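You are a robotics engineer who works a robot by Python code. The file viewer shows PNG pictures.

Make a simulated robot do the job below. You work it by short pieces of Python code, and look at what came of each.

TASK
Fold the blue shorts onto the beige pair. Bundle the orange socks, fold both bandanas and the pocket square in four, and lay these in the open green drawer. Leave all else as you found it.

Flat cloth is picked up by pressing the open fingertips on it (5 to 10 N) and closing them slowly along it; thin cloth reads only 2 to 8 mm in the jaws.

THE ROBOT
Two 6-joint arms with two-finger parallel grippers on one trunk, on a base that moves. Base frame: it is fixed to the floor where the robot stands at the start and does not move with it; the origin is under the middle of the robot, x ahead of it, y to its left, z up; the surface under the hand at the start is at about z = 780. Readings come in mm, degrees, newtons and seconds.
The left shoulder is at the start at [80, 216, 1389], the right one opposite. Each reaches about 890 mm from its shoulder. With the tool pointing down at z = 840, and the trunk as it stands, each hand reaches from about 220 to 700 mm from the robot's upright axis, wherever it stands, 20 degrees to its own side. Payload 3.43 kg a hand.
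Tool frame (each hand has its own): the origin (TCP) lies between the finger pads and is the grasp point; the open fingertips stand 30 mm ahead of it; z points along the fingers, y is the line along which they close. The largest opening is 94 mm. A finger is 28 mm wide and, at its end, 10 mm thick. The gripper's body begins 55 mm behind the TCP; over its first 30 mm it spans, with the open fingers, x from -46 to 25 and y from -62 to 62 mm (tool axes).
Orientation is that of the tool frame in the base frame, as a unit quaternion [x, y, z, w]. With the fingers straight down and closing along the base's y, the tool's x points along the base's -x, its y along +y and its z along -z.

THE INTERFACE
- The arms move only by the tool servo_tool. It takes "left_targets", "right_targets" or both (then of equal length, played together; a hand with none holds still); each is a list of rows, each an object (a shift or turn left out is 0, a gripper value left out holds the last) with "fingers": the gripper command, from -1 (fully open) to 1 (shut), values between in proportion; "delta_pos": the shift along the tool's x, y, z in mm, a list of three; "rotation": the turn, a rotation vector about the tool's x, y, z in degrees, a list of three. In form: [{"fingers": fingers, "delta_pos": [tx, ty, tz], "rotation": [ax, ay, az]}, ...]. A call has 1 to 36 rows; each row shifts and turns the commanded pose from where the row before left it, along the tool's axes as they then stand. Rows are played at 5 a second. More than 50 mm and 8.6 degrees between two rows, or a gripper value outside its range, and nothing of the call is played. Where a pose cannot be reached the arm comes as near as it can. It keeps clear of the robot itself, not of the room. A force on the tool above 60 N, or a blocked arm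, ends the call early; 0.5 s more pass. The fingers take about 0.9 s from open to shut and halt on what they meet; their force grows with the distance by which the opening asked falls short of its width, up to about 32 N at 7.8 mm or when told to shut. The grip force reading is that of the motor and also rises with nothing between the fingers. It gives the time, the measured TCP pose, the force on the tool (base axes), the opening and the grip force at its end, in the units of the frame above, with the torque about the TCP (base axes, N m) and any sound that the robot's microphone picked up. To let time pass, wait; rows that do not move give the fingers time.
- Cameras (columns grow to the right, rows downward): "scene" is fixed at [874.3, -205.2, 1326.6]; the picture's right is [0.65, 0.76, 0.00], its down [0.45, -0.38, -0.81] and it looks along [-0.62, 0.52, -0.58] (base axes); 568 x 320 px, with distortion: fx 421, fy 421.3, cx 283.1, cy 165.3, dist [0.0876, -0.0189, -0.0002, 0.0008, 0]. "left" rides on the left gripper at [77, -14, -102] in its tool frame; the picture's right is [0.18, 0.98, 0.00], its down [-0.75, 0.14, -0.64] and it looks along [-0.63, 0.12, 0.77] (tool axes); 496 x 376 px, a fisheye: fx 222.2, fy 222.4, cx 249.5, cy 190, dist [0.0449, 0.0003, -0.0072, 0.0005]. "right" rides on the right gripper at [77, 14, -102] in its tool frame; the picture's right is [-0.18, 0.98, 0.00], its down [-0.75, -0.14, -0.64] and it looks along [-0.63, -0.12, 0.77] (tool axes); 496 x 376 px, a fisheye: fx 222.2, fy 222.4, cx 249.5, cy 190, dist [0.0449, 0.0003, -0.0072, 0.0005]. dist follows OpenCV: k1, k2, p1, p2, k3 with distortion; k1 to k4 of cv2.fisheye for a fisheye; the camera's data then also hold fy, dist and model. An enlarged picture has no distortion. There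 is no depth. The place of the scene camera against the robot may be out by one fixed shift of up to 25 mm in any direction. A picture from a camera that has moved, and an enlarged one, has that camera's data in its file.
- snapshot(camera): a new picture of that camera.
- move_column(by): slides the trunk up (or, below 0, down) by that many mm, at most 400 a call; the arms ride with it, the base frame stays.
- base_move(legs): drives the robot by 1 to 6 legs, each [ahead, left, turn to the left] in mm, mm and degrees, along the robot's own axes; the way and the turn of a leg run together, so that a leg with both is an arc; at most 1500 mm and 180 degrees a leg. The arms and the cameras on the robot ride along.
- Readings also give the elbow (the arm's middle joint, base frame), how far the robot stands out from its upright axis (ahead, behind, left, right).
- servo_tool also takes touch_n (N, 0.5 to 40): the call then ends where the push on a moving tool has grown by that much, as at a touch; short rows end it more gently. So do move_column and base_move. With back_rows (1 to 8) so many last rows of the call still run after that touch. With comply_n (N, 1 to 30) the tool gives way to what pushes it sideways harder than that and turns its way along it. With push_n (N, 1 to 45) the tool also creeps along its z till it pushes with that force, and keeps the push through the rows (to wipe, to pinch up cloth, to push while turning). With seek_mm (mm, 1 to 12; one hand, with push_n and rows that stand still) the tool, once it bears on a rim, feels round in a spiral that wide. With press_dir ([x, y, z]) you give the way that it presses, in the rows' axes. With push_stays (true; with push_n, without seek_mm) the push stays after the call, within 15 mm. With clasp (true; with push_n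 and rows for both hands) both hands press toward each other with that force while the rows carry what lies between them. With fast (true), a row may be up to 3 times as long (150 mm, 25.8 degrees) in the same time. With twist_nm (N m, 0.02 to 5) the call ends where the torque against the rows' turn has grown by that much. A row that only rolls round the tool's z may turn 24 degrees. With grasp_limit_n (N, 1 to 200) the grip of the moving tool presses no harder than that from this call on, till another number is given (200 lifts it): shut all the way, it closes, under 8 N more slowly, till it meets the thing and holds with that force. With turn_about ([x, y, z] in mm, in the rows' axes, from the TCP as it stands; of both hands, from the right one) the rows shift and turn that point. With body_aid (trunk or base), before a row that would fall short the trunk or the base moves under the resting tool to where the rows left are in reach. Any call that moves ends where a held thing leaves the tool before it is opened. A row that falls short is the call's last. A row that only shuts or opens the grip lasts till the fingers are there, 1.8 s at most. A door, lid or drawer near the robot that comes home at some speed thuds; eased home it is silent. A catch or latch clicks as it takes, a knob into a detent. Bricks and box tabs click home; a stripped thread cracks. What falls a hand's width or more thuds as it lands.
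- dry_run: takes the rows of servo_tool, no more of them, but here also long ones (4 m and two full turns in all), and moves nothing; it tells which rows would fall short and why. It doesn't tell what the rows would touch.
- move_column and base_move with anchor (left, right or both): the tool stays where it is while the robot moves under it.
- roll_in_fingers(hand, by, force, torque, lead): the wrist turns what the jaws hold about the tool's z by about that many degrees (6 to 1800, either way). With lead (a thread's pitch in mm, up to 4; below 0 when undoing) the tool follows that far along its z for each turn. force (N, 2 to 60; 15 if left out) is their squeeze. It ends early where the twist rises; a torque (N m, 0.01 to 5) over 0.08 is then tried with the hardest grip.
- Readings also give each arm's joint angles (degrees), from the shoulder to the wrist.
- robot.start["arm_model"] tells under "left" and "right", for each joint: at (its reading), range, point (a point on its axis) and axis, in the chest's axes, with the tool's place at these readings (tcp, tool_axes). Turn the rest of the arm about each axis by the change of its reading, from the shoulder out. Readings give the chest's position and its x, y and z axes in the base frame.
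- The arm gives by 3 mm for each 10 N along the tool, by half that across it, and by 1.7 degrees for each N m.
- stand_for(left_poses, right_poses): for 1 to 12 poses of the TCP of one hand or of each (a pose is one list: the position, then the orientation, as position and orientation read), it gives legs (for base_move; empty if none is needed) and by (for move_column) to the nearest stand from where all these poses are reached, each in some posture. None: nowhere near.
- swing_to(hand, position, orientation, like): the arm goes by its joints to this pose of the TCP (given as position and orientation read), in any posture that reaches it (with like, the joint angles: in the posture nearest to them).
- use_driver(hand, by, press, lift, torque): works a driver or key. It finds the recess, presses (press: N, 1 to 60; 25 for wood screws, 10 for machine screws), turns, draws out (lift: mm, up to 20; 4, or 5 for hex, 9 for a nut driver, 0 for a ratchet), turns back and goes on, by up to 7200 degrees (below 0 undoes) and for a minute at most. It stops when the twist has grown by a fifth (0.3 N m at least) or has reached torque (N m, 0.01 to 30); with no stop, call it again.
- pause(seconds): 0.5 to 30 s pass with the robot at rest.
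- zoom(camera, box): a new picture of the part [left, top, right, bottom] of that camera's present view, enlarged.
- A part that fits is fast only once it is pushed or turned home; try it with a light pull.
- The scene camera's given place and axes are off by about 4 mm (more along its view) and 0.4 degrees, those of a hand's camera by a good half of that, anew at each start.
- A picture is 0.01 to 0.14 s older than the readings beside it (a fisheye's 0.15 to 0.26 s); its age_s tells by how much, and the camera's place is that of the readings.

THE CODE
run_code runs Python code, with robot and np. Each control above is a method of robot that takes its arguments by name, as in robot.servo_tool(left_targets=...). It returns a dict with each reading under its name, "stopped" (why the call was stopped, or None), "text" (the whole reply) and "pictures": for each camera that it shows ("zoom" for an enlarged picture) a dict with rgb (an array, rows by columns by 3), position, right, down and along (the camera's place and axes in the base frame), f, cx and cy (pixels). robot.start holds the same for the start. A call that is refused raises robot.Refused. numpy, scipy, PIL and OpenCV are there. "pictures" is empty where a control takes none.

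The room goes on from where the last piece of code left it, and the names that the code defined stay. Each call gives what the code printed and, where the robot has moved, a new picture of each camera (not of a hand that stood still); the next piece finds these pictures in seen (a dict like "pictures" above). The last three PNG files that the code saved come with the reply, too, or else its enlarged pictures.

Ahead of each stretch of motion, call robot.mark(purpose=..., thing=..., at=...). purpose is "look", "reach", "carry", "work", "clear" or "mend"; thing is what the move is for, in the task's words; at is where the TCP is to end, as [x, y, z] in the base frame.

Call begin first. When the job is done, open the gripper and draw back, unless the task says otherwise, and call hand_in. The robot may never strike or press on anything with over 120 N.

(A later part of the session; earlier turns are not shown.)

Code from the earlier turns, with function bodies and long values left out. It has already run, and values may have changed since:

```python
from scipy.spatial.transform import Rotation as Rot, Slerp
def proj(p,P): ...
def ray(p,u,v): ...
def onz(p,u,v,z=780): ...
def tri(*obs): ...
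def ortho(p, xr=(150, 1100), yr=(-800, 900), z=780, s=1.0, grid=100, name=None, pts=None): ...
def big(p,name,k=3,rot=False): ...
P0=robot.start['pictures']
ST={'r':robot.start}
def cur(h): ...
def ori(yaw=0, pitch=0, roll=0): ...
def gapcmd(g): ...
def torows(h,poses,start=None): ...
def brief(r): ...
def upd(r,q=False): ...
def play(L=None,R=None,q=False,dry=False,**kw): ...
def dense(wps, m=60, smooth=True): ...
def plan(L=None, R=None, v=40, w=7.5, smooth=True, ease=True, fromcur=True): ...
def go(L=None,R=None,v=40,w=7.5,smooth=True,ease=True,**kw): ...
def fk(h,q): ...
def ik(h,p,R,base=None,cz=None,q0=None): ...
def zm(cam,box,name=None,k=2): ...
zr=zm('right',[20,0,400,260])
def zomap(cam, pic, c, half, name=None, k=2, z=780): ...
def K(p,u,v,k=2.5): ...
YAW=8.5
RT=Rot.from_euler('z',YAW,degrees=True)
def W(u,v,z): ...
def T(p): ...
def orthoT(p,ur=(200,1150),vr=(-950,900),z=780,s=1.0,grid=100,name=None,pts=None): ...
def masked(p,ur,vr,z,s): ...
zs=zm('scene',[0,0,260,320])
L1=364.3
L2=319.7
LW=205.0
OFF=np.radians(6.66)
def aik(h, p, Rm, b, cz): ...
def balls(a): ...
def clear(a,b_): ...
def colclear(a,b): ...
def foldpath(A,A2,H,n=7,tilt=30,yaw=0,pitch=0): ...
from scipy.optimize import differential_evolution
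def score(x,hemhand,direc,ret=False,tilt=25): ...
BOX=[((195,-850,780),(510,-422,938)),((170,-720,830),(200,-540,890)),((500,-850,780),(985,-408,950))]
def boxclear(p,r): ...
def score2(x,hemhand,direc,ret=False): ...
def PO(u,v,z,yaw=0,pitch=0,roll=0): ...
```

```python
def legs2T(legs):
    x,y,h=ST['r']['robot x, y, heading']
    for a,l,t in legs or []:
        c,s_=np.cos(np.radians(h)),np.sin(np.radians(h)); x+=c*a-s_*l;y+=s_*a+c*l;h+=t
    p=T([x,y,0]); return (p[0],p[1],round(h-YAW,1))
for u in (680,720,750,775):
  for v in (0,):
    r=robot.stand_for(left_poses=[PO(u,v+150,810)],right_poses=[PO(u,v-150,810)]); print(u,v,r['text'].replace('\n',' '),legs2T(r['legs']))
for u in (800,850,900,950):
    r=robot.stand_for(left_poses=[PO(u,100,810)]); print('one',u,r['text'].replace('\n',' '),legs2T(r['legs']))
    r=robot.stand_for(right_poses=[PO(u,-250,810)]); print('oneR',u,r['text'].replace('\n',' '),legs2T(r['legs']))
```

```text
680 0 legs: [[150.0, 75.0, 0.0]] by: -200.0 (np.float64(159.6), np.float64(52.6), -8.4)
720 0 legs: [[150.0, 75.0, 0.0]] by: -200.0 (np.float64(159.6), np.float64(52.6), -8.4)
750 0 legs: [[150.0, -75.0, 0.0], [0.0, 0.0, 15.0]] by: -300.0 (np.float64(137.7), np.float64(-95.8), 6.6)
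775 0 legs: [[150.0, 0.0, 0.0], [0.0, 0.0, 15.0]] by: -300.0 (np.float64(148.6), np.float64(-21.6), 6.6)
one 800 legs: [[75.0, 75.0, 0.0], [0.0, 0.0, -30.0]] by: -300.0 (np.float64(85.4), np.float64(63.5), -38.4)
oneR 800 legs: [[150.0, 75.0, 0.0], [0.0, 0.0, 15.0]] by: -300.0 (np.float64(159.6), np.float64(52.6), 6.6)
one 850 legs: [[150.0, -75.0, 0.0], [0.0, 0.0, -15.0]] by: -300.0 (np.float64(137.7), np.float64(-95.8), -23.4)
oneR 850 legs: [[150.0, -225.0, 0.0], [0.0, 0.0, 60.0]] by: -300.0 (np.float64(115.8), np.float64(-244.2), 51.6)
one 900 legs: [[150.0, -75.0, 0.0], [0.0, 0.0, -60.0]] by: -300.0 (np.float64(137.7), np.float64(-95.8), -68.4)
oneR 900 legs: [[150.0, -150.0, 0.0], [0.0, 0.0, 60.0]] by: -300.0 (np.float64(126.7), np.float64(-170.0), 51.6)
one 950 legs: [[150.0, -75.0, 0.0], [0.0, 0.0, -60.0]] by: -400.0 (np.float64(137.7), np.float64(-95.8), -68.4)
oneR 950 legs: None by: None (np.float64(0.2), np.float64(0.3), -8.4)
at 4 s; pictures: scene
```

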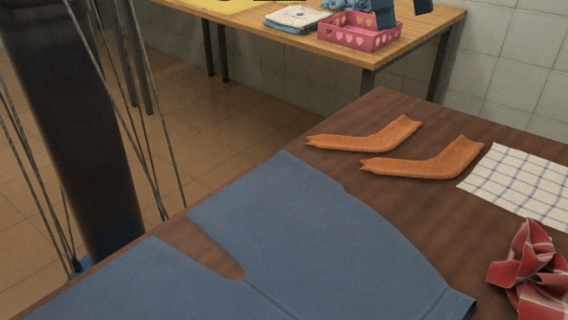

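```python
def baseT():
    x,y,h=ST['r']['robot x, y, heading']; p=T([x,y,0]); return np.array([p[0],p[1],h-YAW])
def leg_to(u,v,hd,frm=None):
    b=baseT() if frm is None else np.array(frm,float); th=np.radians(hd-b[2]); c,s_=np.cos(np.radians(b[2])),np.sin(np.radians(b[2]))
    d=np.array([c*(u-b[0])+s_*(v-b[1]),-s_*(u-b[0])+c*(v-b[1])])
    if abs(th)>1e-4:
        V=np.array([[np.sin(th),-(1-np.cos(th))],[1-np.cos(th),np.sin(th)]])/th; d=np.linalg.solve(V,d)
    return [float(round(d[0],1)),float(round(d[1],1)),float(round(np.degrees(th),1))]
def base_to(u,v,hd,**kw):
    r=upd(robot.base_move(legs=[leg_to(u,v,hd)],**kw)); print('baseT',baseT()); return r
def TP(u,v,z,yaw=0,pitch=0,roll=0,f=None): return (W(u,v,z),ori(YAW+yaw,pitch,roll),f)
def curT(h): return T(cur(h)[0])
def chk(Ls,Rs,b,cz):
    # Ls,Rs lists of TP poses; b in table frame
    for l,r_ in zip(Ls,Rs):
        a=aik('left',RT.inv().apply(l[0]),(RT.inv()*l[1]).as_matrix(),b,cz); c=aik('right',RT.inv().apply(r_[0]),(RT.inv()*r_[1]).as_matrix(),b,cz)
        pa,ra=balls(a);pc,rc=balls(c)
        print('L',T(l[0]),np.round(a['j']),'vio',round(a['vio']),'R',T(r_[0]),np.round(c['j']),'vio',round(c['vio']),'arm-arm',round(clear(a,c)),'col',round(min(colclear(a,b),colclear(c,b))),'box',round(boxclear(np.r_[pa[:20],pc[:20]],np.r_[ra[:20],rc[:20]])))
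for hd,v0,cz in((-50,350,1400),(-55,340,1400),(-45,340,1390)):
    print(hd,v0)
    chk([TP(755,125,812),TP(755,90,880)],[TP(345,235,812),TP(345,90,950)],(85,v0,hd),cz)
    chk([TP(755,-140,880),TP(758,-170,815,roll=15)],[TP(345,-150,950),TP(345,-295,815,roll=15)],(85,v0-240,hd),cz)
print(leg_to(85,340,-52))
```

```text
-50 350
L [755. 125. 812.] [16. 43. 33. 76.] vio 0 R [345. 235. 812.] [63. 10. 82. 92.] vio 0 arm-arm 91 col 5 box 482
L [755.  90. 880.] [13. 43. 45. 88.] vio 0 R [345.  90. 950.] [ 41.  12. 104. 117.] vio 15 arm-arm 131 col 45 box 450
L [ 755. -140.  880.] [14. 42. 47. 89.] vio 0 R [ 345. -150.  950.] [ 41.  12. 104. 117.] vio 15 arm-arm 135 col 45 box 221
L [ 758. -170.  815.] [ 8. 55. 13. 78.] vio 54 R [ 345. -295.  815.] [15. 22. 65. 96.] vio 0 arm-arm 260 col 98 box 44
-55 340
L [755. 125. 812.] [24. 37. 43. 80.] vio 0 R [345. 235. 812.] [67. 13. 79. 92.] vio 0 arm-arm 66 col -8 box 482
L [755.  90. 880.] [20. 38. 53. 92.] vio 0 R [345.  90. 950.] [ 46.  15. 101. 116.] vio 13 arm-arm 118 col 37 box 450
L [ 755. -140.  880.] [21. 37. 55. 92.] vio 0 R [ 345. -150.  950.] [ 46.  15. 101. 116.] vio 13 arm-arm 121 col 37 box 221
L [ 758. -170.  815.] [15. 54. 13. 77.] vio 34 R [ 345. -295.  815.] [21. 25. 61. 95.] vio 0 arm-arm 260 col 93 box 44
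-45 340
L [755. 125. 812.] [11. 45. 30. 75.] vio 0 R [345. 235. 812.] [61.  8. 86. 94.] vio 0 arm-arm 93 col 9 box 482
L [755.  90. 880.] [ 8. 46. 42. 88.] vio 0 R [345.  90. 950.] [ 38.  10. 109. 119.] vio 22 arm-arm 132 col 49 box 450
L [ 755. -140.  880.] [ 9. 44. 45. 89.] vio 0 R [ 345. -150.  950.] [ 38.  10. 109. 119.] vio 22 arm-arm 136 col 49 box 221
L [ 758. -170.  815.] [ 3. 56. 13. 79.] vio 58 R [ 345. -295.  815.] [ 11.  18.  74. 100.] vio 0 arm-arm 260 col 92 box 44
[-100.0, 344.5, -43.6]
at 4 s; pictures: none, as the robot has not moved
```

```python
def virt(ps,b,cz):
    b0=baseT(); cz0=ST['r']['chest position'][2]; o=[]
    Rz=Rot.from_euler('z',b0[2]-b[2],degrees=True)
    for q in ps:
        p=RT.inv().apply(q[0])-np.array([b[0],b[1],cz]); p=Rz.apply(p)+np.array([b0[0],b0[1],cz0])
        o.append((RT.apply(p),Rz*q[1],None))
    return o
def dry_at(b,cz,L=None,R=None):
    a={}
    if L: a['left_targets']=torows('left',virt(L,b,cz))
    if R: a['right_targets']=torows('right',virt(R,b,cz))
    print(robot.dry_run(**a)['text'])
b1=(80,345,-50);b2=(80,75,-50)
Ls=[TP(755,125,900),TP(755,125,810),TP(755,100,880,pitch=5)];Rs=[TP(345,235,900),TP(345,235,810),TP(345,100,945,pitch=10)]
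chk(Ls,Rs,b1,1390); dry_at(b1,1390,Ls,Rs)
Ls=[TP(755,-160,880,pitch=5),TP(758,-172,815,pitch=8,roll=10),TP(758,-225,815,pitch=12,roll=5)];Rs=[TP(345,-170,945,pitch=10),TP(345,-295,815,roll=15),TP(345,-330,850,roll=5)]
chk(Ls,Rs,b2,1390); dry_at(b2,1390,Ls,Rs)
```

```text
L [755. 125. 900.] [17. 38. 58. 97.] vio 0 R [345. 235. 900.] [ 63.  12.  97. 109.] vio 0 arm-arm 31 col 3 box 486
L [755. 125. 810.] [17. 42. 35. 78.] vio 0 R [345. 235. 810.] [63. 11. 82. 94.] vio 0 arm-arm 81 col 3 box 482
L [755. 100. 880.] [14. 39. 54. 89.] vio 0 R [345. 100. 945.] [ 43.   8. 111. 108.] vio 0 arm-arm 128 col 46 box 460
right hand would fall short: row 1, 2, 3 (row 1: the arm would meet the robot's body; short by 60.0 mm and 8.0 degrees; another posture of the arm reaches the last pose; with body_aid the robot looks for a place from which the rows are in reach)
L [ 755. -160.  880.] [15. 37. 57. 90.] vio 0 R [ 345. -170.  945.] [ 43.   8. 111. 108.] vio 0 arm-arm 129 col 46 box 201
L [ 758. -172.  815.] [10. 49. 23. 73.] vio 5 R [ 345. -295.  815.] [19. 20. 71. 98.] vio 0 arm-arm 249 col 84 box 44
L [ 758. -225.  815.] [ 7. 54. 13. 62.] vio 15 R [ 345. -330.  850.] [ 20.  19.  79. 101.] vio 0 arm-arm 227 col 83 box 36
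left hand would fall short: row 3 (row 3: the arm is stretched; short by 9.0 mm and 1.0 degrees; the last pose is in reach with the trunk moved by -150.0 mm; with body_aid the robot looks for a place from which the rows are in reach)
at 4 s; pictures: scene
```

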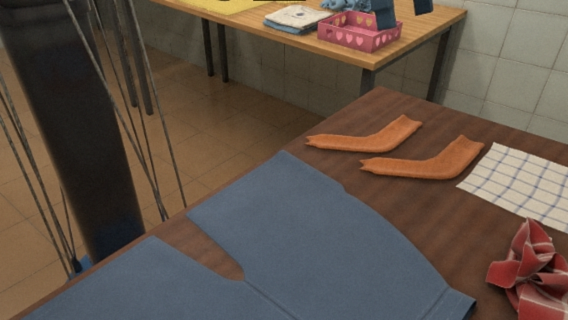

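```python
Ls=[TP(760,125,1000,pitch=10),TP(755,125,870),TP(755,125,810),TP(755,100,880,pitch=5)];Rs=[TP(400,50,1000,pitch=15),TP(350,230,870),TP(350,230,810),TP(350,100,945,pitch=10)]
for b in ((80,345,-50),(80,290,-50),(60,300,-50),(70,260,-50),(80,300,-42),(60,260,-55),(80,220,-50)):
    print(b); chk(Ls[1:3],Rs[1:3],b,1380); dry_at(b,1380,Ls,Rs)
```

```text
(80, 345, -50)
L [755. 125. 870.] [17. 39. 54. 93.] vio 0 R [350. 230. 870.] [ 62.  12.  94. 106.] vio 0 arm-arm 38 col 6 box 485
L [755. 125. 810.] [17. 41. 39. 80.] vio 0 R [350. 230. 810.] [62. 12. 84. 95.] vio 0 arm-arm 69 col 6 box 482
right hand would fall short: row 2, 3, 4 (row 2: the arm would meet the robot's body; short by 48.0 mm and 3.0 degrees; another posture of the arm reaches the last pose; with body_aid the robot looks for a place from which the rows are in reach)
(80, 290, -50)
L [755. 125. 870.] [22. 33. 64. 97.] vio 0 R [350. 230. 870.] [ 70.  15.  91. 105.] vio 0 arm-arm 6 col -16 box 485
L [755. 125. 810.] [22. 34. 51. 85.] vio 0 R [350. 230. 810.] [70. 14. 80. 95.] vio 0 arm-arm 34 col -16 box 482
right hand would fall short: row 2, 3, 4 (row 2: the arm would meet the robot's body; short by 118.0 mm and 8.0 degrees; another posture of the arm reaches the last pose; with body_aid the robot looks for a place from which the rows are in reach)
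(60, 300, -50)
L [755. 125. 870.] [22. 37. 56. 94.] vio 0 R [350. 230. 870.] [ 68.  17.  87. 104.] vio 0 arm-arm 10 col -9 box 485
L [755. 125. 810.] [22. 40. 42. 81.] vio 0 R [350. 230. 810.] [68. 17. 77. 94.] vio 0 arm-arm 47 col -8 box 482
right hand would fall short: row 2, 3, 4 (row 2: the arm would meet the robot's body; short by 101.0 mm and 7.0 degrees; another posture of the arm reaches the last pose; with body_aid the robot looks for a place from which the rows are in reach)
(70, 260, -50)
L [755. 125. 870.] [26. 32. 65. 97.] vio 0 R [350. 230. 870.] [ 73.  18.  86. 104.] vio 0 arm-arm -10 col -25 box 485
L [755. 125. 810.] [26. 33. 52. 86.] vio 0 R [350. 230. 810.] [73. 18. 76. 94.] vio 0 arm-arm 21 col -25 box 482
right hand would fall short: row 2, 3, 4 (row 2: the arm would meet the robot's body; short by 154.0 mm and 10.0 degrees; another posture of the arm reaches the last pose; with body_aid the robot looks for a place from which the rows are in reach)
(80, 300, -42)
L [755. 125. 870.] [11. 39. 53. 93.] vio 0 R [350. 230. 870.] [ 64.  11.  96. 106.] vio 0 arm-arm 27 col 1 box 485
L [755. 125. 810.] [11. 42. 38. 80.] vio 0 R [350. 230. 810.] [64. 10. 86. 96.] vio 0 arm-arm 64 col 1 box 482
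right hand would fall short: row 2, 3, 4 (row 2: the arm would meet the robot's body; short by 63.0 mm and 4.0 degrees; another posture of the arm reaches the last pose; with body_aid the robot looks for a place from which the rows are in reach)
(60, 260, -55)
L [755. 125. 870.] [33. 32. 66. 98.] vio 0 R [350. 230. 870.] [ 76.  21.  82. 103.] vio 0 arm-arm -19 col -34 box 485
L [755. 125. 810.] [33. 33. 54. 86.] vio 0 R [350. 230. 810.] [76. 21. 71. 92.] vio 0 arm-arm 14 col -34 box 482
right hand would fall short: row 2, 3, 4 (row 2: the arm would meet the robot's body; short by 182.0 mm and 12.0 degrees; no clear posture reaches the last pose from here; it does with the base 0.0 mm ahead and 100.0 to the left; it does with the tool turned by [8.0, 12.0, 3.0] degrees about the base axes; with body_aid the robot looks for a place from which the rows are in reach)
(80, 220, -50)
L [755. 125. 870.] [ 29.  28.  72. 100.] vio 0 R [350. 230. 870.] [ 79.  19.  84. 104.] vio 0 arm-arm -25 col -43 box 464
L [755. 125. 810.] [29. 28. 60. 89.] vio 0 R [350. 230. 810.] [79. 19. 74. 93.] vio 0 arm-arm 3 col -43 box 463
right hand would fall short: row 2, 3, 4 (row 2: the arm would meet the robot's body; short by 206.0 mm and 14.0 degrees; no clear posture reaches the last pose from here; it does with the base 0.0 mm ahead and 100.0 to the left; it does with the tool turned by [10.0, 11.0, 3.0] degrees about the base axes; with body_aid the robot looks for a place from which the rows are in reach)
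at 4 s; pictures: scene
```

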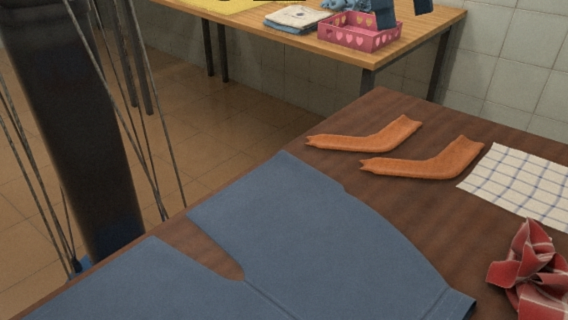

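```python
Ls=[TP(750,125,1000,pitch=15),TP(750,125,860),TP(750,125,810),TP(750,100,880,pitch=5)];Rs=[TP(400,50,1000,pitch=25),TP(355,232,860,pitch=4),TP(355,232,810),TP(355,100,945,pitch=15)]
for b,cz in (((80,350,-40),1340),((80,330,-35),1320),((80,370,-42),1340),((90,340,-35),1330),((70,340,-36),1320)):
    print(b,cz); chk(Ls[1:],Rs[1:],b,cz); dry_at(b,cz,Ls,Rs)
```

```text
(80, 350, -40) 1340
L [750. 125. 860.] [ 4. 46. 47. 93.] vio 0 R [355. 232. 860.] [ 56.   7. 105. 108.] vio 0 arm-arm 52 col 21 box 485
L [750. 125. 810.] [ 4. 48. 34. 82.] vio 0 R [355. 232. 810.] [ 56.   8.  96. 103.] vio 0 arm-arm 66 col 23 box 482
L [750. 100. 880.] [ 1. 46. 51. 93.] vio 0 R [355. 100. 945.] [ 34.   4. 124. 113.] vio 3 arm-arm 130 col 55 box 460
every row is in reach
(80, 330, -35) 1320
L [750. 125. 860.] [ 0. 47. 48. 95.] vio 0 R [355. 232. 860.] [ 56.   6. 110. 112.] vio 1 arm-arm 43 col 21 box 485
L [750. 125. 810.] [ 0. 49. 37. 85.] vio 0 R [355. 232. 810.] [ 55.   6. 100. 107.] vio 0 arm-arm 54 col 23 box 482
L [750. 100. 880.] [-3. 47. 52. 95.] vio 0 R [355. 100. 945.] [ 33.   3. 129. 117.] vio 16 arm-arm 122 col 56 box 460
right hand would fall short: row 1, 4 (row 1: joint 5 at its end (1 is at the shoulder); short by 87.0 mm and 15.0 degrees; no clear posture reaches the last pose from here; it does with the base -100.0 mm ahead and 0.0 to the left; it does with the tool turned by [14.0, -3.0, 3.0] degrees about the base axes; with body_aid the robot looks for a place from which the rows are in reach)
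(80, 370, -42) 1340
L [750. 125. 860.] [ 5. 47. 45. 92.] vio 0 R [355. 232. 860.] [ 54.   7. 105. 108.] vio 0 arm-arm 61 col 26 box 485
L [750. 125. 810.] [ 5. 49. 31. 81.] vio 0 R [355. 232. 810.] [ 54.   8.  95. 103.] vio 0 arm-arm 75 col 27 box 482
L [750. 100. 880.] [ 2. 47. 49. 92.] vio 0 R [355. 100. 945.] [ 32.   6. 122. 113.] vio 3 arm-arm 139 col 56 box 460
every row is in reach
(90, 340, -35) 1330
L [750. 125. 860.] [-1. 47. 47. 94.] vio 0 R [355. 232. 860.] [ 55.   4. 111. 111.] vio 0 arm-arm 53 col 24 box 485
L [750. 125. 810.] [-1. 49. 35. 83.] vio 0 R [355. 232. 810.] [ 55.   4. 101. 105.] vio 0 arm-arm 64 col 26 box 482
L [750. 100. 880.] [-4. 47. 50. 93.] vio 0 R [355. 100. 945.] [ 31.   1. 130. 115.] vio 10 arm-arm 132 col 59 box 460
every row is in reach
(70, 340, -36) 1320
L [750. 125. 860.] [ 1. 50. 44. 93.] vio 0 R [355. 232. 860.] [ 55.   8. 108. 112.] vio 0 arm-arm 46 col 25 box 485
L [750. 125. 810.] [ 1. 52. 30. 82.] vio 0 R [355. 232. 810.] [ 54.   8.  99. 107.] vio 0 arm-arm 63 col 27 box 482
L [750. 100. 880.] [-2. 50. 47. 93.] vio 0 R [355. 100. 945.] [ 32.   5. 127. 117.] vio 16 arm-arm 126 col 55 box 460
right hand would fall short: row 4 (row 4: joint 5 at its end (1 is at the shoulder); short by 25.0 mm and 2.0 degrees; no clear posture reaches the last pose from here; it does with the base -100.0 mm ahead and 0.0 to the left; it does with the tool turned by [15.0, -3.0, 3.0] degrees about the base axes; with body_aid the robot looks for a place from which the rows are in reach)
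at 4 s; pictures: scene
```

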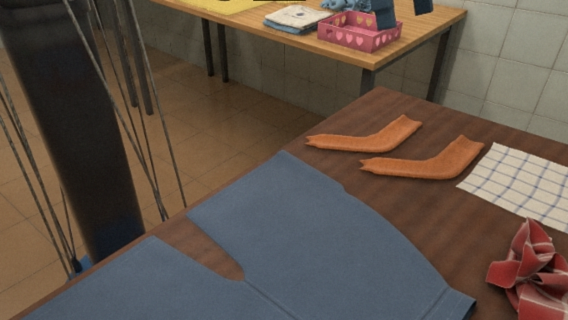

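```python
robot.mark(purpose='reach',thing='blue shorts',at=[float(x) for x in W(750,125,865)])
r=base_to(80,360,-41)
if not r['stopped']:
    upd(robot.move_column(by=float(1345-ST['r']['chest position'][2])))
    print(curT('left'),curT('right'))
    Ls=[TP(720,200,950,yaw=-10,pitch=12),TP(750,122,865,f=gapcmd(56))]; Rs=[TP(370,40,930,yaw=-15,pitch=17),TP(357,232,865,pitch=3,f=gapcmd(56))]
    go(Ls,Rs,dry=True)
```

```text
t=7.9 stopped=None
 left: p=[629.4, 416.4, 1141.1] q=[0.241, 0.951, -0.048, 0.186] F=[2.5, -0.6, 1.0] gap=94.0 gf=0.1 j=[26.7, 8.1, 0.0, 123.1, 8.6, -110.4, -17.1]
 right: p=[252.6, -149.6, 1160.3] q=[0.363, 0.912, -0.071, 0.179] F=[0.4, -1.4, -0.4] gap=94.0 gf=0.2 j=[12.8, 5.9, 0.0, 130.2, 1.2, -113.9, -2.3]
 base=[25.6, 360.7, -33.6] chest=[27.7, 359.9, 1503.7]
baseT [ 78.6 353.  -42.1]
t=10.4 stopped=None
 left: p=[629.2, 415.6, 983.2] q=[0.241, 0.951, -0.048, 0.186] F=[1.2, -0.6, 0.7] gap=94.0 gf=0.0 j=[26.7, 8.2, 0.0, 123.1, 8.6, -110.4, -17.1]
 right: p=[252.0, -150.3, 1001.8] q=[0.363, 0.912, -0.071, 0.179] F=[2.2, -0.7, 0.0] gap=94.0 gf=0.0 j=[12.8, 5.9, 0.0, 130.2, 1.2, -113.9, -2.3]
 base=[25.6, 360.6, -33.6] chest=[27.0, 359.2, 1345.3]
[683.7 318.  983.2] [ 227.  -185.9 1001.8]
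every row is in reach
at 10 s; pictures: scene, right, left
```

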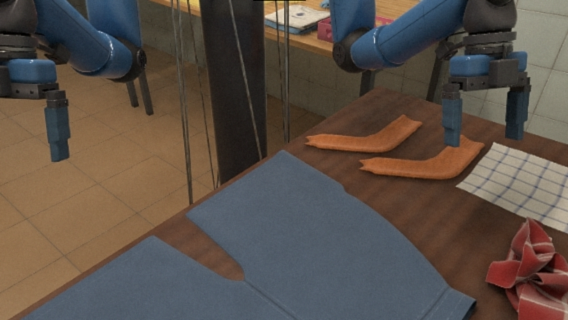

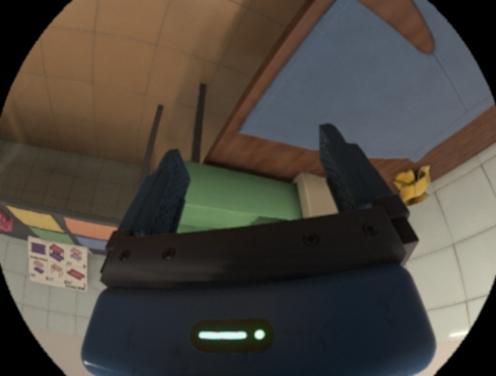

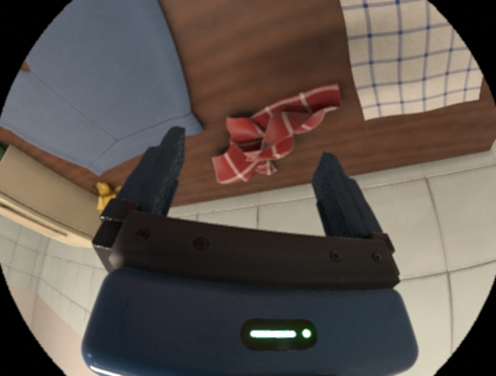

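```python
P2=dict(seen)
zp=zm('right',[22,232,94,294],'a.png',2.5)
zq=zm('right',[0,180,120,290],'b.png',2)
zred=zm('left',[205,70,350,195],'c.png',2)
```

```text
at 10 s; pictures: a.png, b.png, c.png
```

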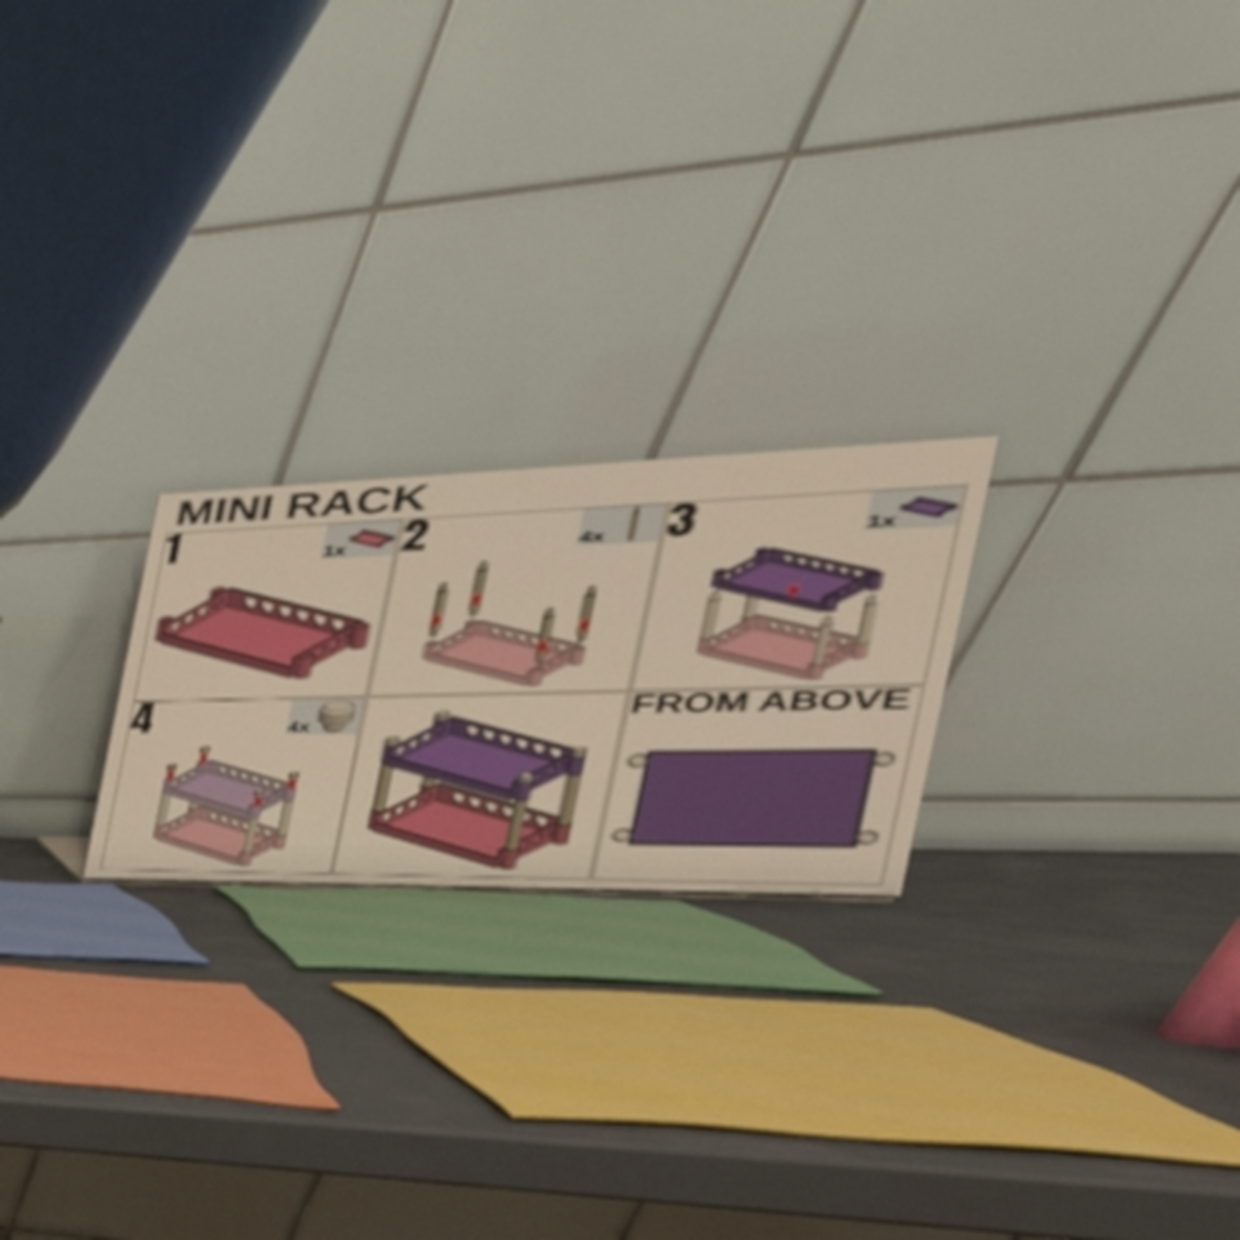

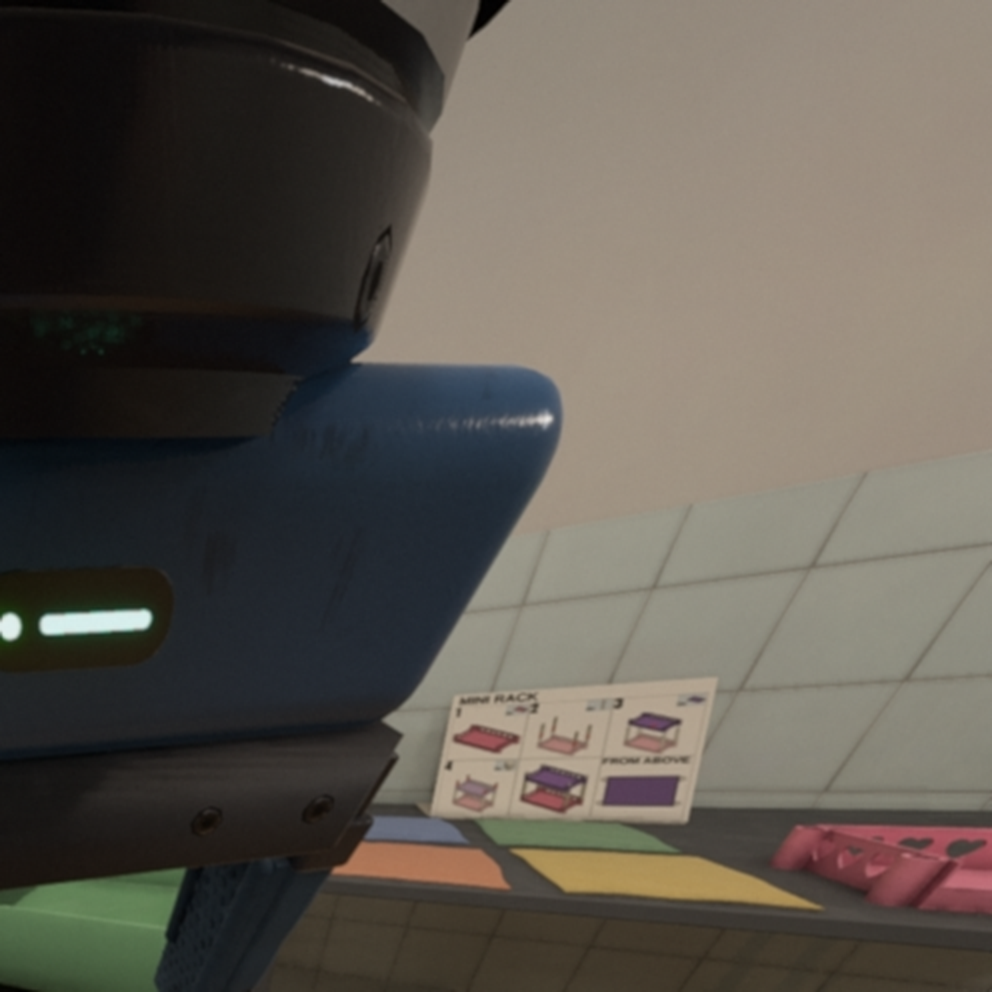

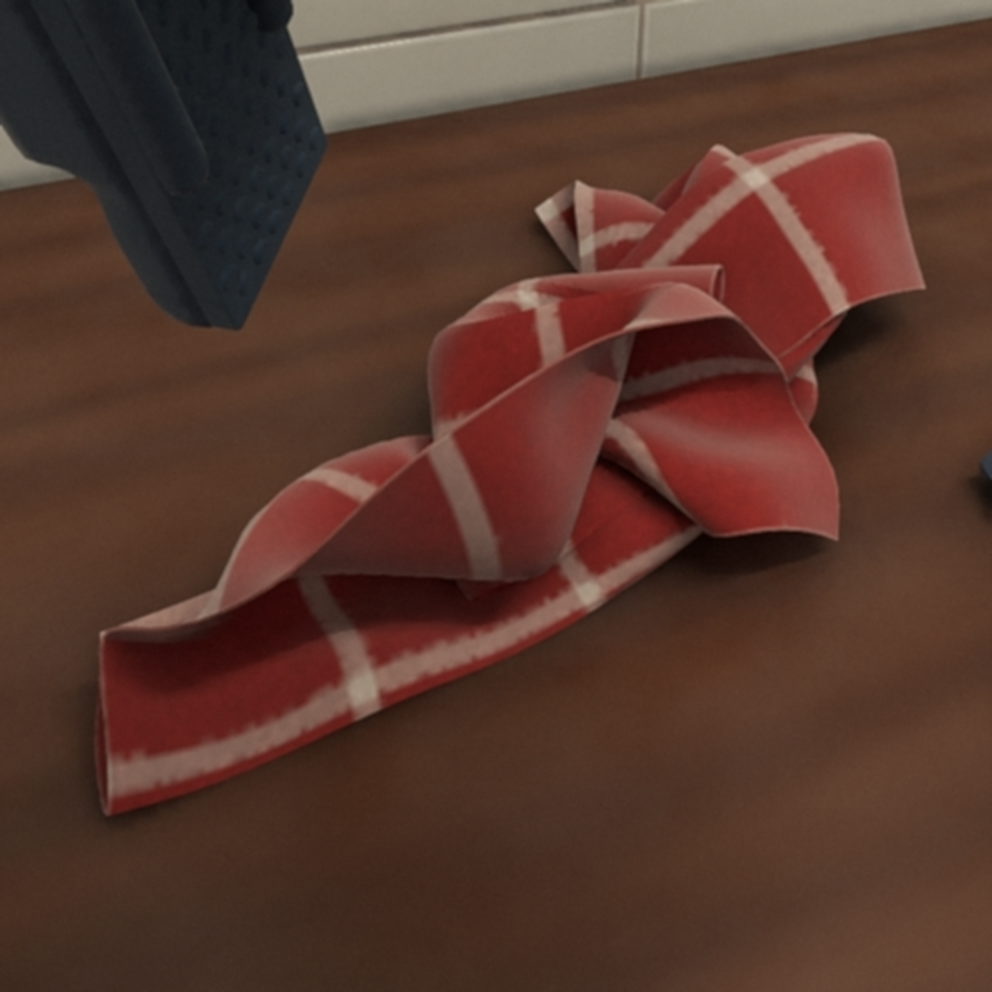

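```python
robot.mark(purpose='reach',thing='blue shorts',at=[float(x) for x in W(750,122,865)])
Ls=[TP(720,200,950,yaw=-10,pitch=12,f=gapcmd(56)),TP(750,122,865)]; Rs=[TP(370,40,930,yaw=-15,pitch=17,f=gapcmd(56)),TP(357,232,865,pitch=3)]
r=go(Ls,Rs); print(curT('left'),curT('right'))
```

```text
t=13.6 stopped=None
 left: p=[723.0, 231.2, 864.5] q=[-0.072, 0.997, 0.003, 0.0] F=[0.5, -2.3, 1.4] gap=55.9 gf=0.0 j=[6.2, 38.6, 0.0, 55.2, -0.3, -94.0, 35.6]
 right: p=[318.8, 280.9, 864.8] q=[-0.073, 0.997, 0.002, 0.029] F=[0.5, -0.9, 0.9] gap=55.9 gf=0.1 j=[-57.0, 2.7, 0.0, 109.2, -0.9, -108.8, 14.7]
 base=[25.6, 360.6, -33.6] chest=[27.0, 359.0, 1345.3]
 left joints allow a turn about the tool's z of: [200.0, -130.0] | right joints allow a turn about the tool's z of: [150.0, -180.0]
[749.2 121.8 864.5] [356.8 230.7 864.8]
at 14 s; pictures: scene, right, left
```

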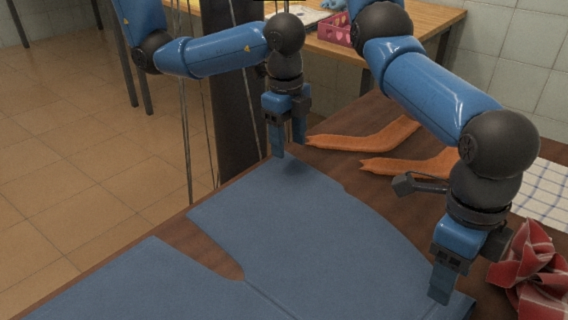

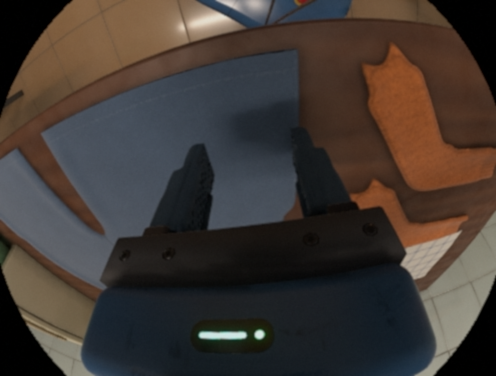

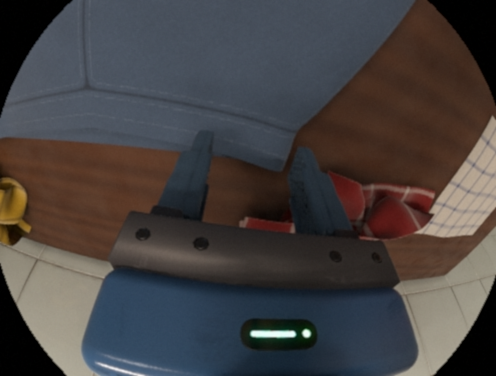

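```python
def wide(cam,box=(90,0,410,240)): return zm(cam,box)
def hv(h,half=130,z=786,s=3,name=None,c=None,pts=None,box=(90,0,410,240)):
    p=curT(h) if c is None else c; zz=wide(h,box)
    orthoT(zz,(int(p[0]-half),int(p[0]+half)),(int(p[1]-half),int(p[1]+half)),z=z,s=s,grid=20 if half<150 else 50,name=name or f'{h}.png',pts=[curT(h)] if pts is None else pts); return zz
a=hv('left');b=hv('right')
```

```text
at 14 s; pictures: left.png, right.png
```

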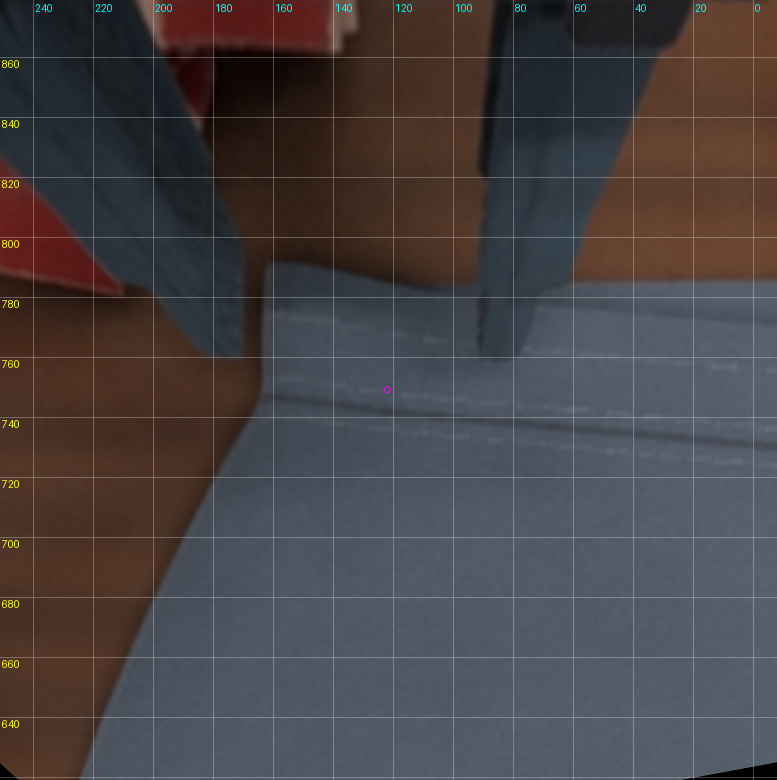

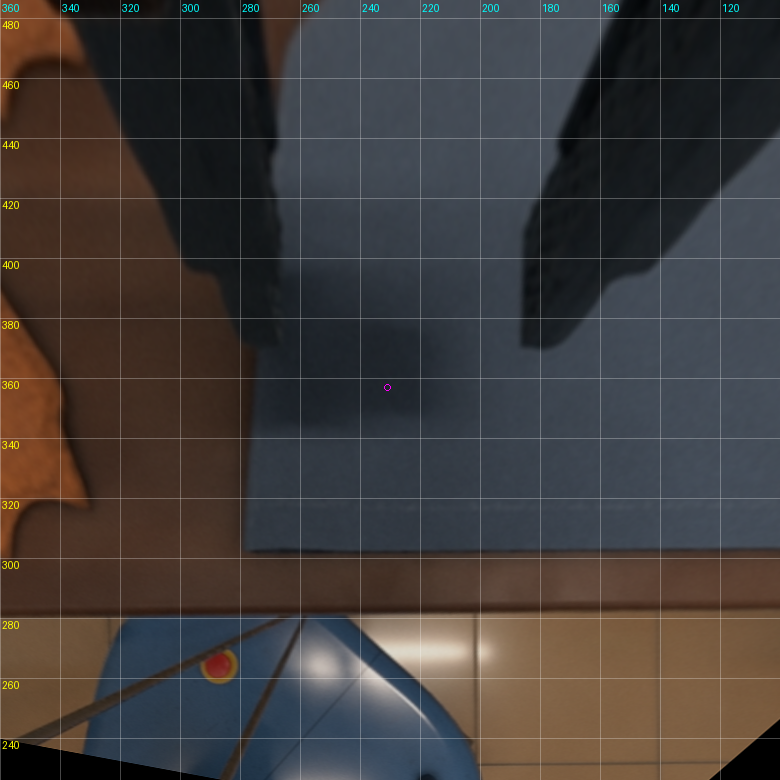

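```python
robot.mark(purpose='reach',thing='blue shorts',at=[float(x) for x in W(752,125,812)])
r=go([TP(752,125,822)],[TP(357,236,822)],v=25)
r=upd(robot.servo_tool(left_targets=[{}]*0+[{'fingers':gapcmd(56)}]*5,right_targets=[{'fingers':gapcmd(56)}]*5,push_n=7))
print(curT('left'),curT('right'))
```

```text
t=14.3 stopped=None
 left: p=[724.9, 233.3, 843.6] q=[-0.076, 0.997, -0.001, -0.003] F=[-0.4, -0.7, -1.7] gap=55.9 gf=0.0 j=[6.6, 39.4, 0.0, 50.1, 0.2, -89.7, 35.7]
 right: p=[319.3, 283.1, 850.5] q=[-0.073, 0.997, 0.002, 0.016] F=[0.3, -1.2, 0.8] gap=55.9 gf=0.1 j=[-57.0, 3.1, 0.0, 106.2, -0.4, -107.4, 14.9]
 base=[25.7, 360.6, -33.6] chest=[26.9, 359.1, 1345.3]
 right hand out of reach, approached as far as the arm can: row 1 (row 1: the arm would meet the robot's body; short by 7.0 mm and 1.0 degrees) | left joints allow a turn about the tool's z of: [200.0, -130.0] | right joints allow a turn about the tool's z of: [150.0, 0.0]
t=15.7 stopped=None
 left: p=[724.2, 233.5, 827.6] q=[-0.076, 0.997, 0.0, -0.003] F=[-1.0, -0.3, -0.3] gap=55.9 gf=0.0 j=[6.6, 39.8, 0.0, 46.5, 0.2, -86.5, 35.7]
 right: p=[319.9, 282.8, 843.1] q=[-0.073, 0.997, 0.002, 0.016] F=[0.2, -1.5, 1.6] gap=55.9 gf=0.1 j=[-56.9, 2.9, 0.0, 105.1, -0.4, -106.2, 14.8]
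 base=[25.6, 360.6, -33.6] chest=[27.3, 359.1, 1345.3]
 left joints allow a turn about the tool's z of: [200.0, -130.0] | right joints allow a turn about the tool's z of: [150.0, -180.0]
[750.8 123.9 827.6] [358.2 232.4 843.1]
at 16 s; pictures: scene, right, left
```

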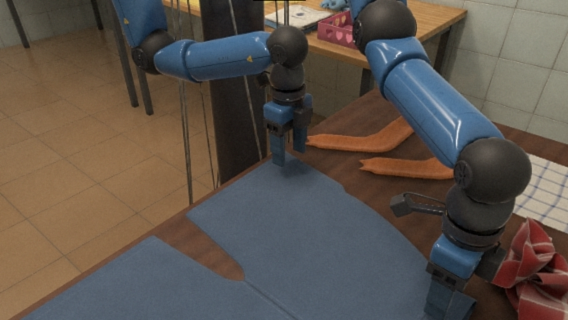

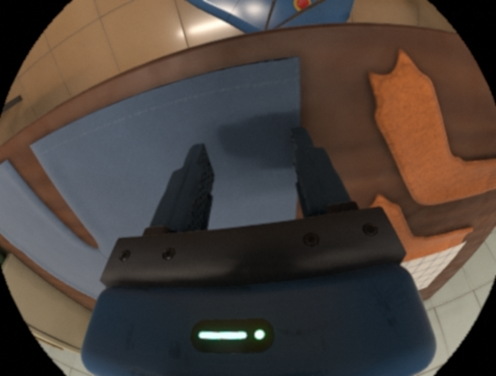

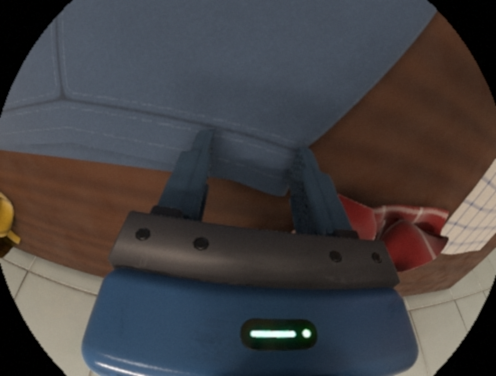

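```python
def sgo(L=None,R=None,v=40,w=7.5,smooth=True,ease=True,**kw):
    l,r=plan(L,R,v,w,smooth,ease); return splay(l,r,**kw)
def splay(l,r,**kw):
    a={}
    def sub(x): 
        idx=np.unique(np.linspace(0,len(x)-1,min(len(x),36)).round().astype(int)); return [x[i] for i in idx]
    if l: a['left_targets']=torows('left',sub(l))
    if r: a['right_targets']=torows('right',sub(r))
    t=robot.dry_run(**a)['text']
    if 'every row is in reach' not in t: raise RuntimeError(t)
    return play(l,r,**kw)
r=sgo([TP(752,125,820)],[TP(365,229,820,f=gapcmd(66))],v=20)
r=upd(robot.servo_tool(left_targets=[{'fingers':gapcmd(56)}]*6,right_targets=[{'fingers':gapcmd(66)}]*6,push_n=7))
print(curT('left'),curT('right'))
```

```text
t=16.9 stopped=None
 left: p=[724.9, 234.6, 820.1] q=[-0.071, 0.997, -0.001, 0.004] F=[1.0, -0.4, 1.0] gap=55.9 gf=0.0 j=[6.6, 39.6, 0.0, 45.4, -0.2, -84.6, 35.2]
 right: p=[326.0, 280.4, 820.0] q=[-0.073, 0.997, -0.001, 0.002] F=[-0.4, -0.5, 1.8] gap=65.9 gf=0.1 j=[-56.1, 4.0, 0.0, 99.6, -0.2, -103.4, 14.1]
 base=[25.6, 360.6, -33.6] chest=[27.3, 359.1, 1345.3]
 left joints allow a turn about the tool's z of: [200.0, -130.0] | right joints allow a turn about the tool's z of: [150.0, -180.0]
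t=18.6 stopped=None
 left: p=[725.3, 234.4, 813.4] q=[-0.072, 0.997, -0.001, 0.004] F=[-0.5, -1.2, 6.5] gap=55.9 gf=0.0 j=[6.6, 40.4, 0.0, 42.6, -0.1, -82.6, 35.2]
 right: p=[325.7, 280.7, 814.0] q=[-0.073, 0.997, -0.001, 0.003] F=[0.2, -0.9, 2.0] gap=65.9 gf=0.0 j=[-56.1, 3.9, 0.0, 98.6, -0.2, -102.3, 14.1]
 base=[25.6, 360.6, -33.6] chest=[26.1, 359.4, 1345.4]
 left joints allow a turn about the tool's z of: [200.0, -130.0] | right joints allow a turn about the tool's z of: [150.0, -180.0]
[752.  124.6 813.4] [363.6 229.5 814. ]
at 19 s; pictures: scene, right, left
```

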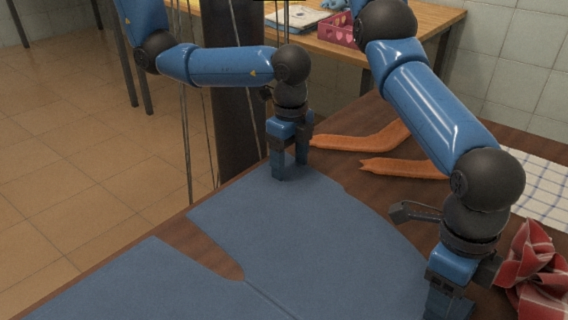

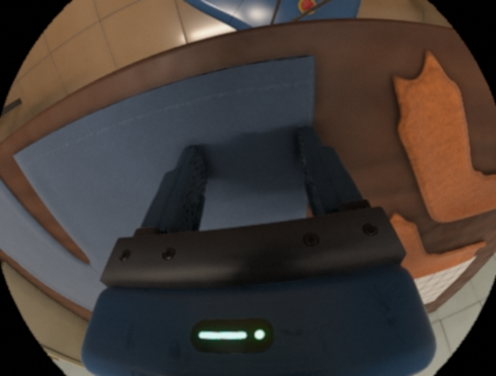

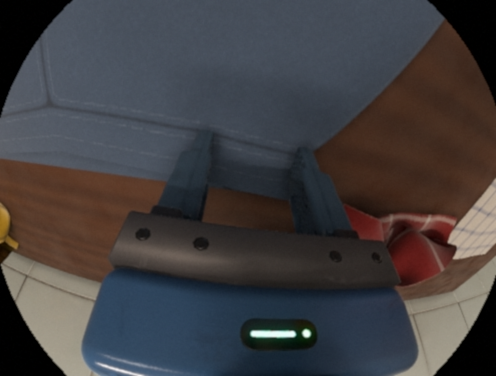

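```python
def pinch_rows(g0,shift,n=8,wait=4,hold=2):
    rows=[{'fingers':gapcmd(g0)} for _ in range(wait)]
    for i in range(1,n+1): rows.append({'fingers':gapcmd(g0*(1-i/n)),'delta_pos':[0.,float(shift/n),0.]})
    return rows+[{'fingers':1.0} for _ in range(hold)]
robot.mark(purpose='work',thing='blue shorts',at=[float(x) for x in W(752,103,813)])
r=upd(robot.servo_tool(left_targets=pinch_rows(56,-22),right_targets=pinch_rows(66,-26),push_n=7))
print(curT('left'),curT('right'))
zm('left',[150,70,350,230],'a.png',1.6);zm('right',[150,60,350,230],'b.png',1.6)
```

```text
t=21.9 stopped=None
 left: p=[728.2, 212.8, 815.1] q=[-0.072, 0.997, 0.0, 0.003] F=[-1.2, 1.5, 6.7] gap=6.5 gf=27.2 j=[4.8, 45.1, 0.0, 34.1, -0.2, -79.0, 37.0]
 right: p=[329.9, 256.2, 812.6] q=[-0.074, 0.997, -0.001, 0.004] F=[1.5, 0.9, 6.9] gap=4.1 gf=20.8 j=[-52.4, 3.1, 0.0, 99.3, -0.2, -102.0, 10.3]
 base=[25.6, 360.6, -33.6] chest=[25.8, 359.8, 1345.3]
 left joints allow a turn about the tool's z of: [210.0, -130.0] | right joints allow a turn about the tool's z of: [160.0, -180.0]
[751.7 102.8 815.1] [364.1 204.6 812.6]
at 22 s; pictures: scene, right, left, a.png, b.png
```

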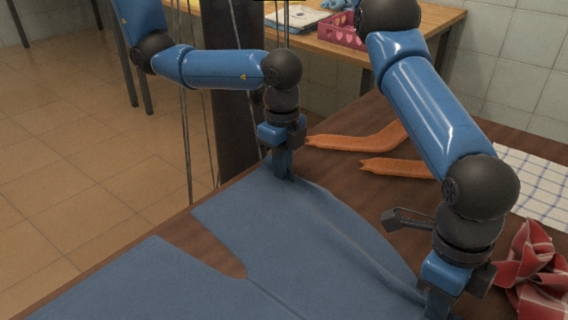

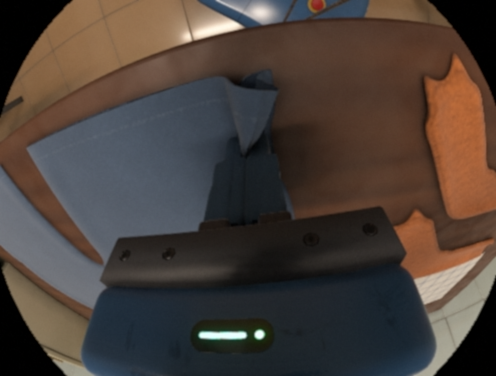

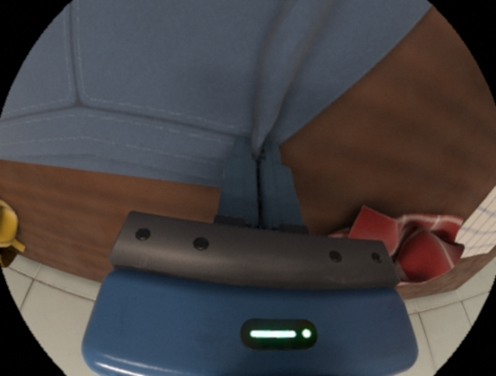

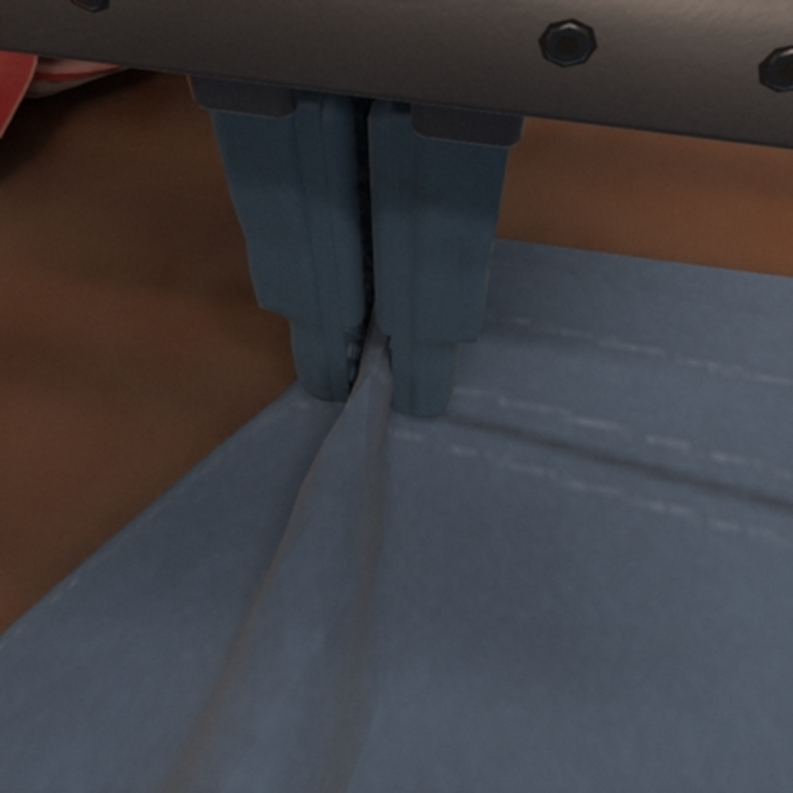

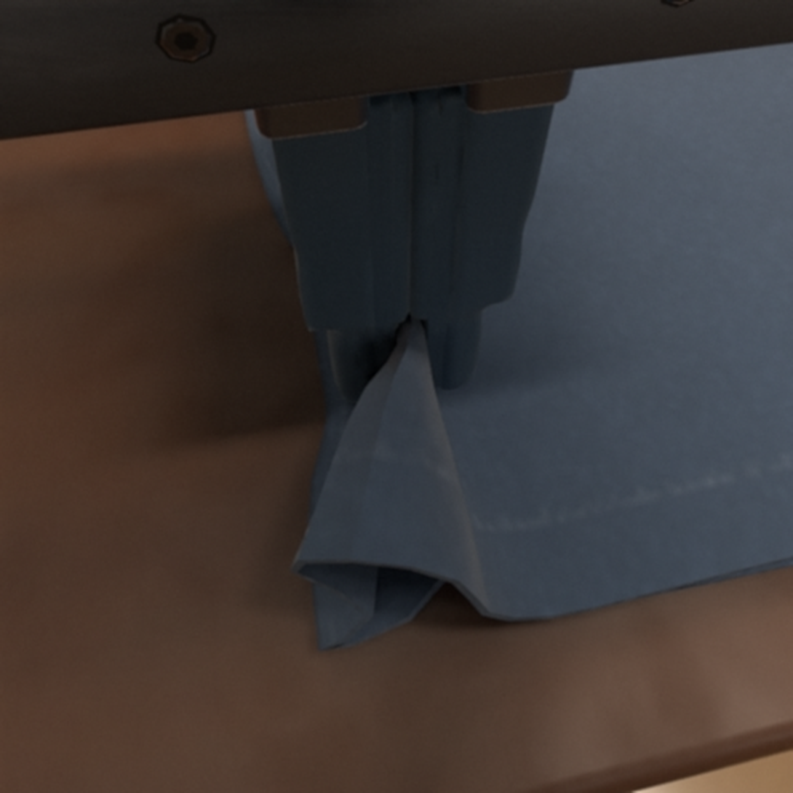

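```python
robot.mark(purpose='work',thing='blue shorts',at=[float(x) for x in W(752,70,880)])
Ls=[TP(751,97,845,pitch=2),TP(750,70,880,pitch=5)]; Rs=[TP(364,175,870,pitch=6),TP(366,70,945,pitch=17)]
r=sgo(Ls,Rs,v=28); print(curT('left'),curT('right'))
big(robot.snapshot(camera='scene')['pictures']['scene'],'a.png',2.5)
```

```text
t=23.9 stopped=None
 left: p=[731.5, 179.7, 875.9] q=[-0.075, 0.996, 0.002, 0.042] F=[0.3, -2.5, 1.0] gap=5.7 gf=24.8 j=[1.3, 43.0, 0.0, 49.1, -3.0, -88.4, 40.9]
 right: p=[352.8, 121.7, 942.5] q=[-0.075, 0.987, 0.011, 0.141] F=[0.3, -0.5, -0.7] gap=4.1 gf=21.3 j=[-29.6, 0.9, 0.0, 124.9, 3.7, -109.8, -10.9]
 base=[25.6, 360.6, -33.6] chest=[27.2, 358.8, 1345.3]
 left joints allow a turn about the tool's z of: [210.0, -130.0] | right joints allow a turn about the tool's z of: [180.0, -160.0]
[750.   69.6 875.9] [366.9  68.2 942.5]
at 24 s; pictures: scene, right, left, a.png
```

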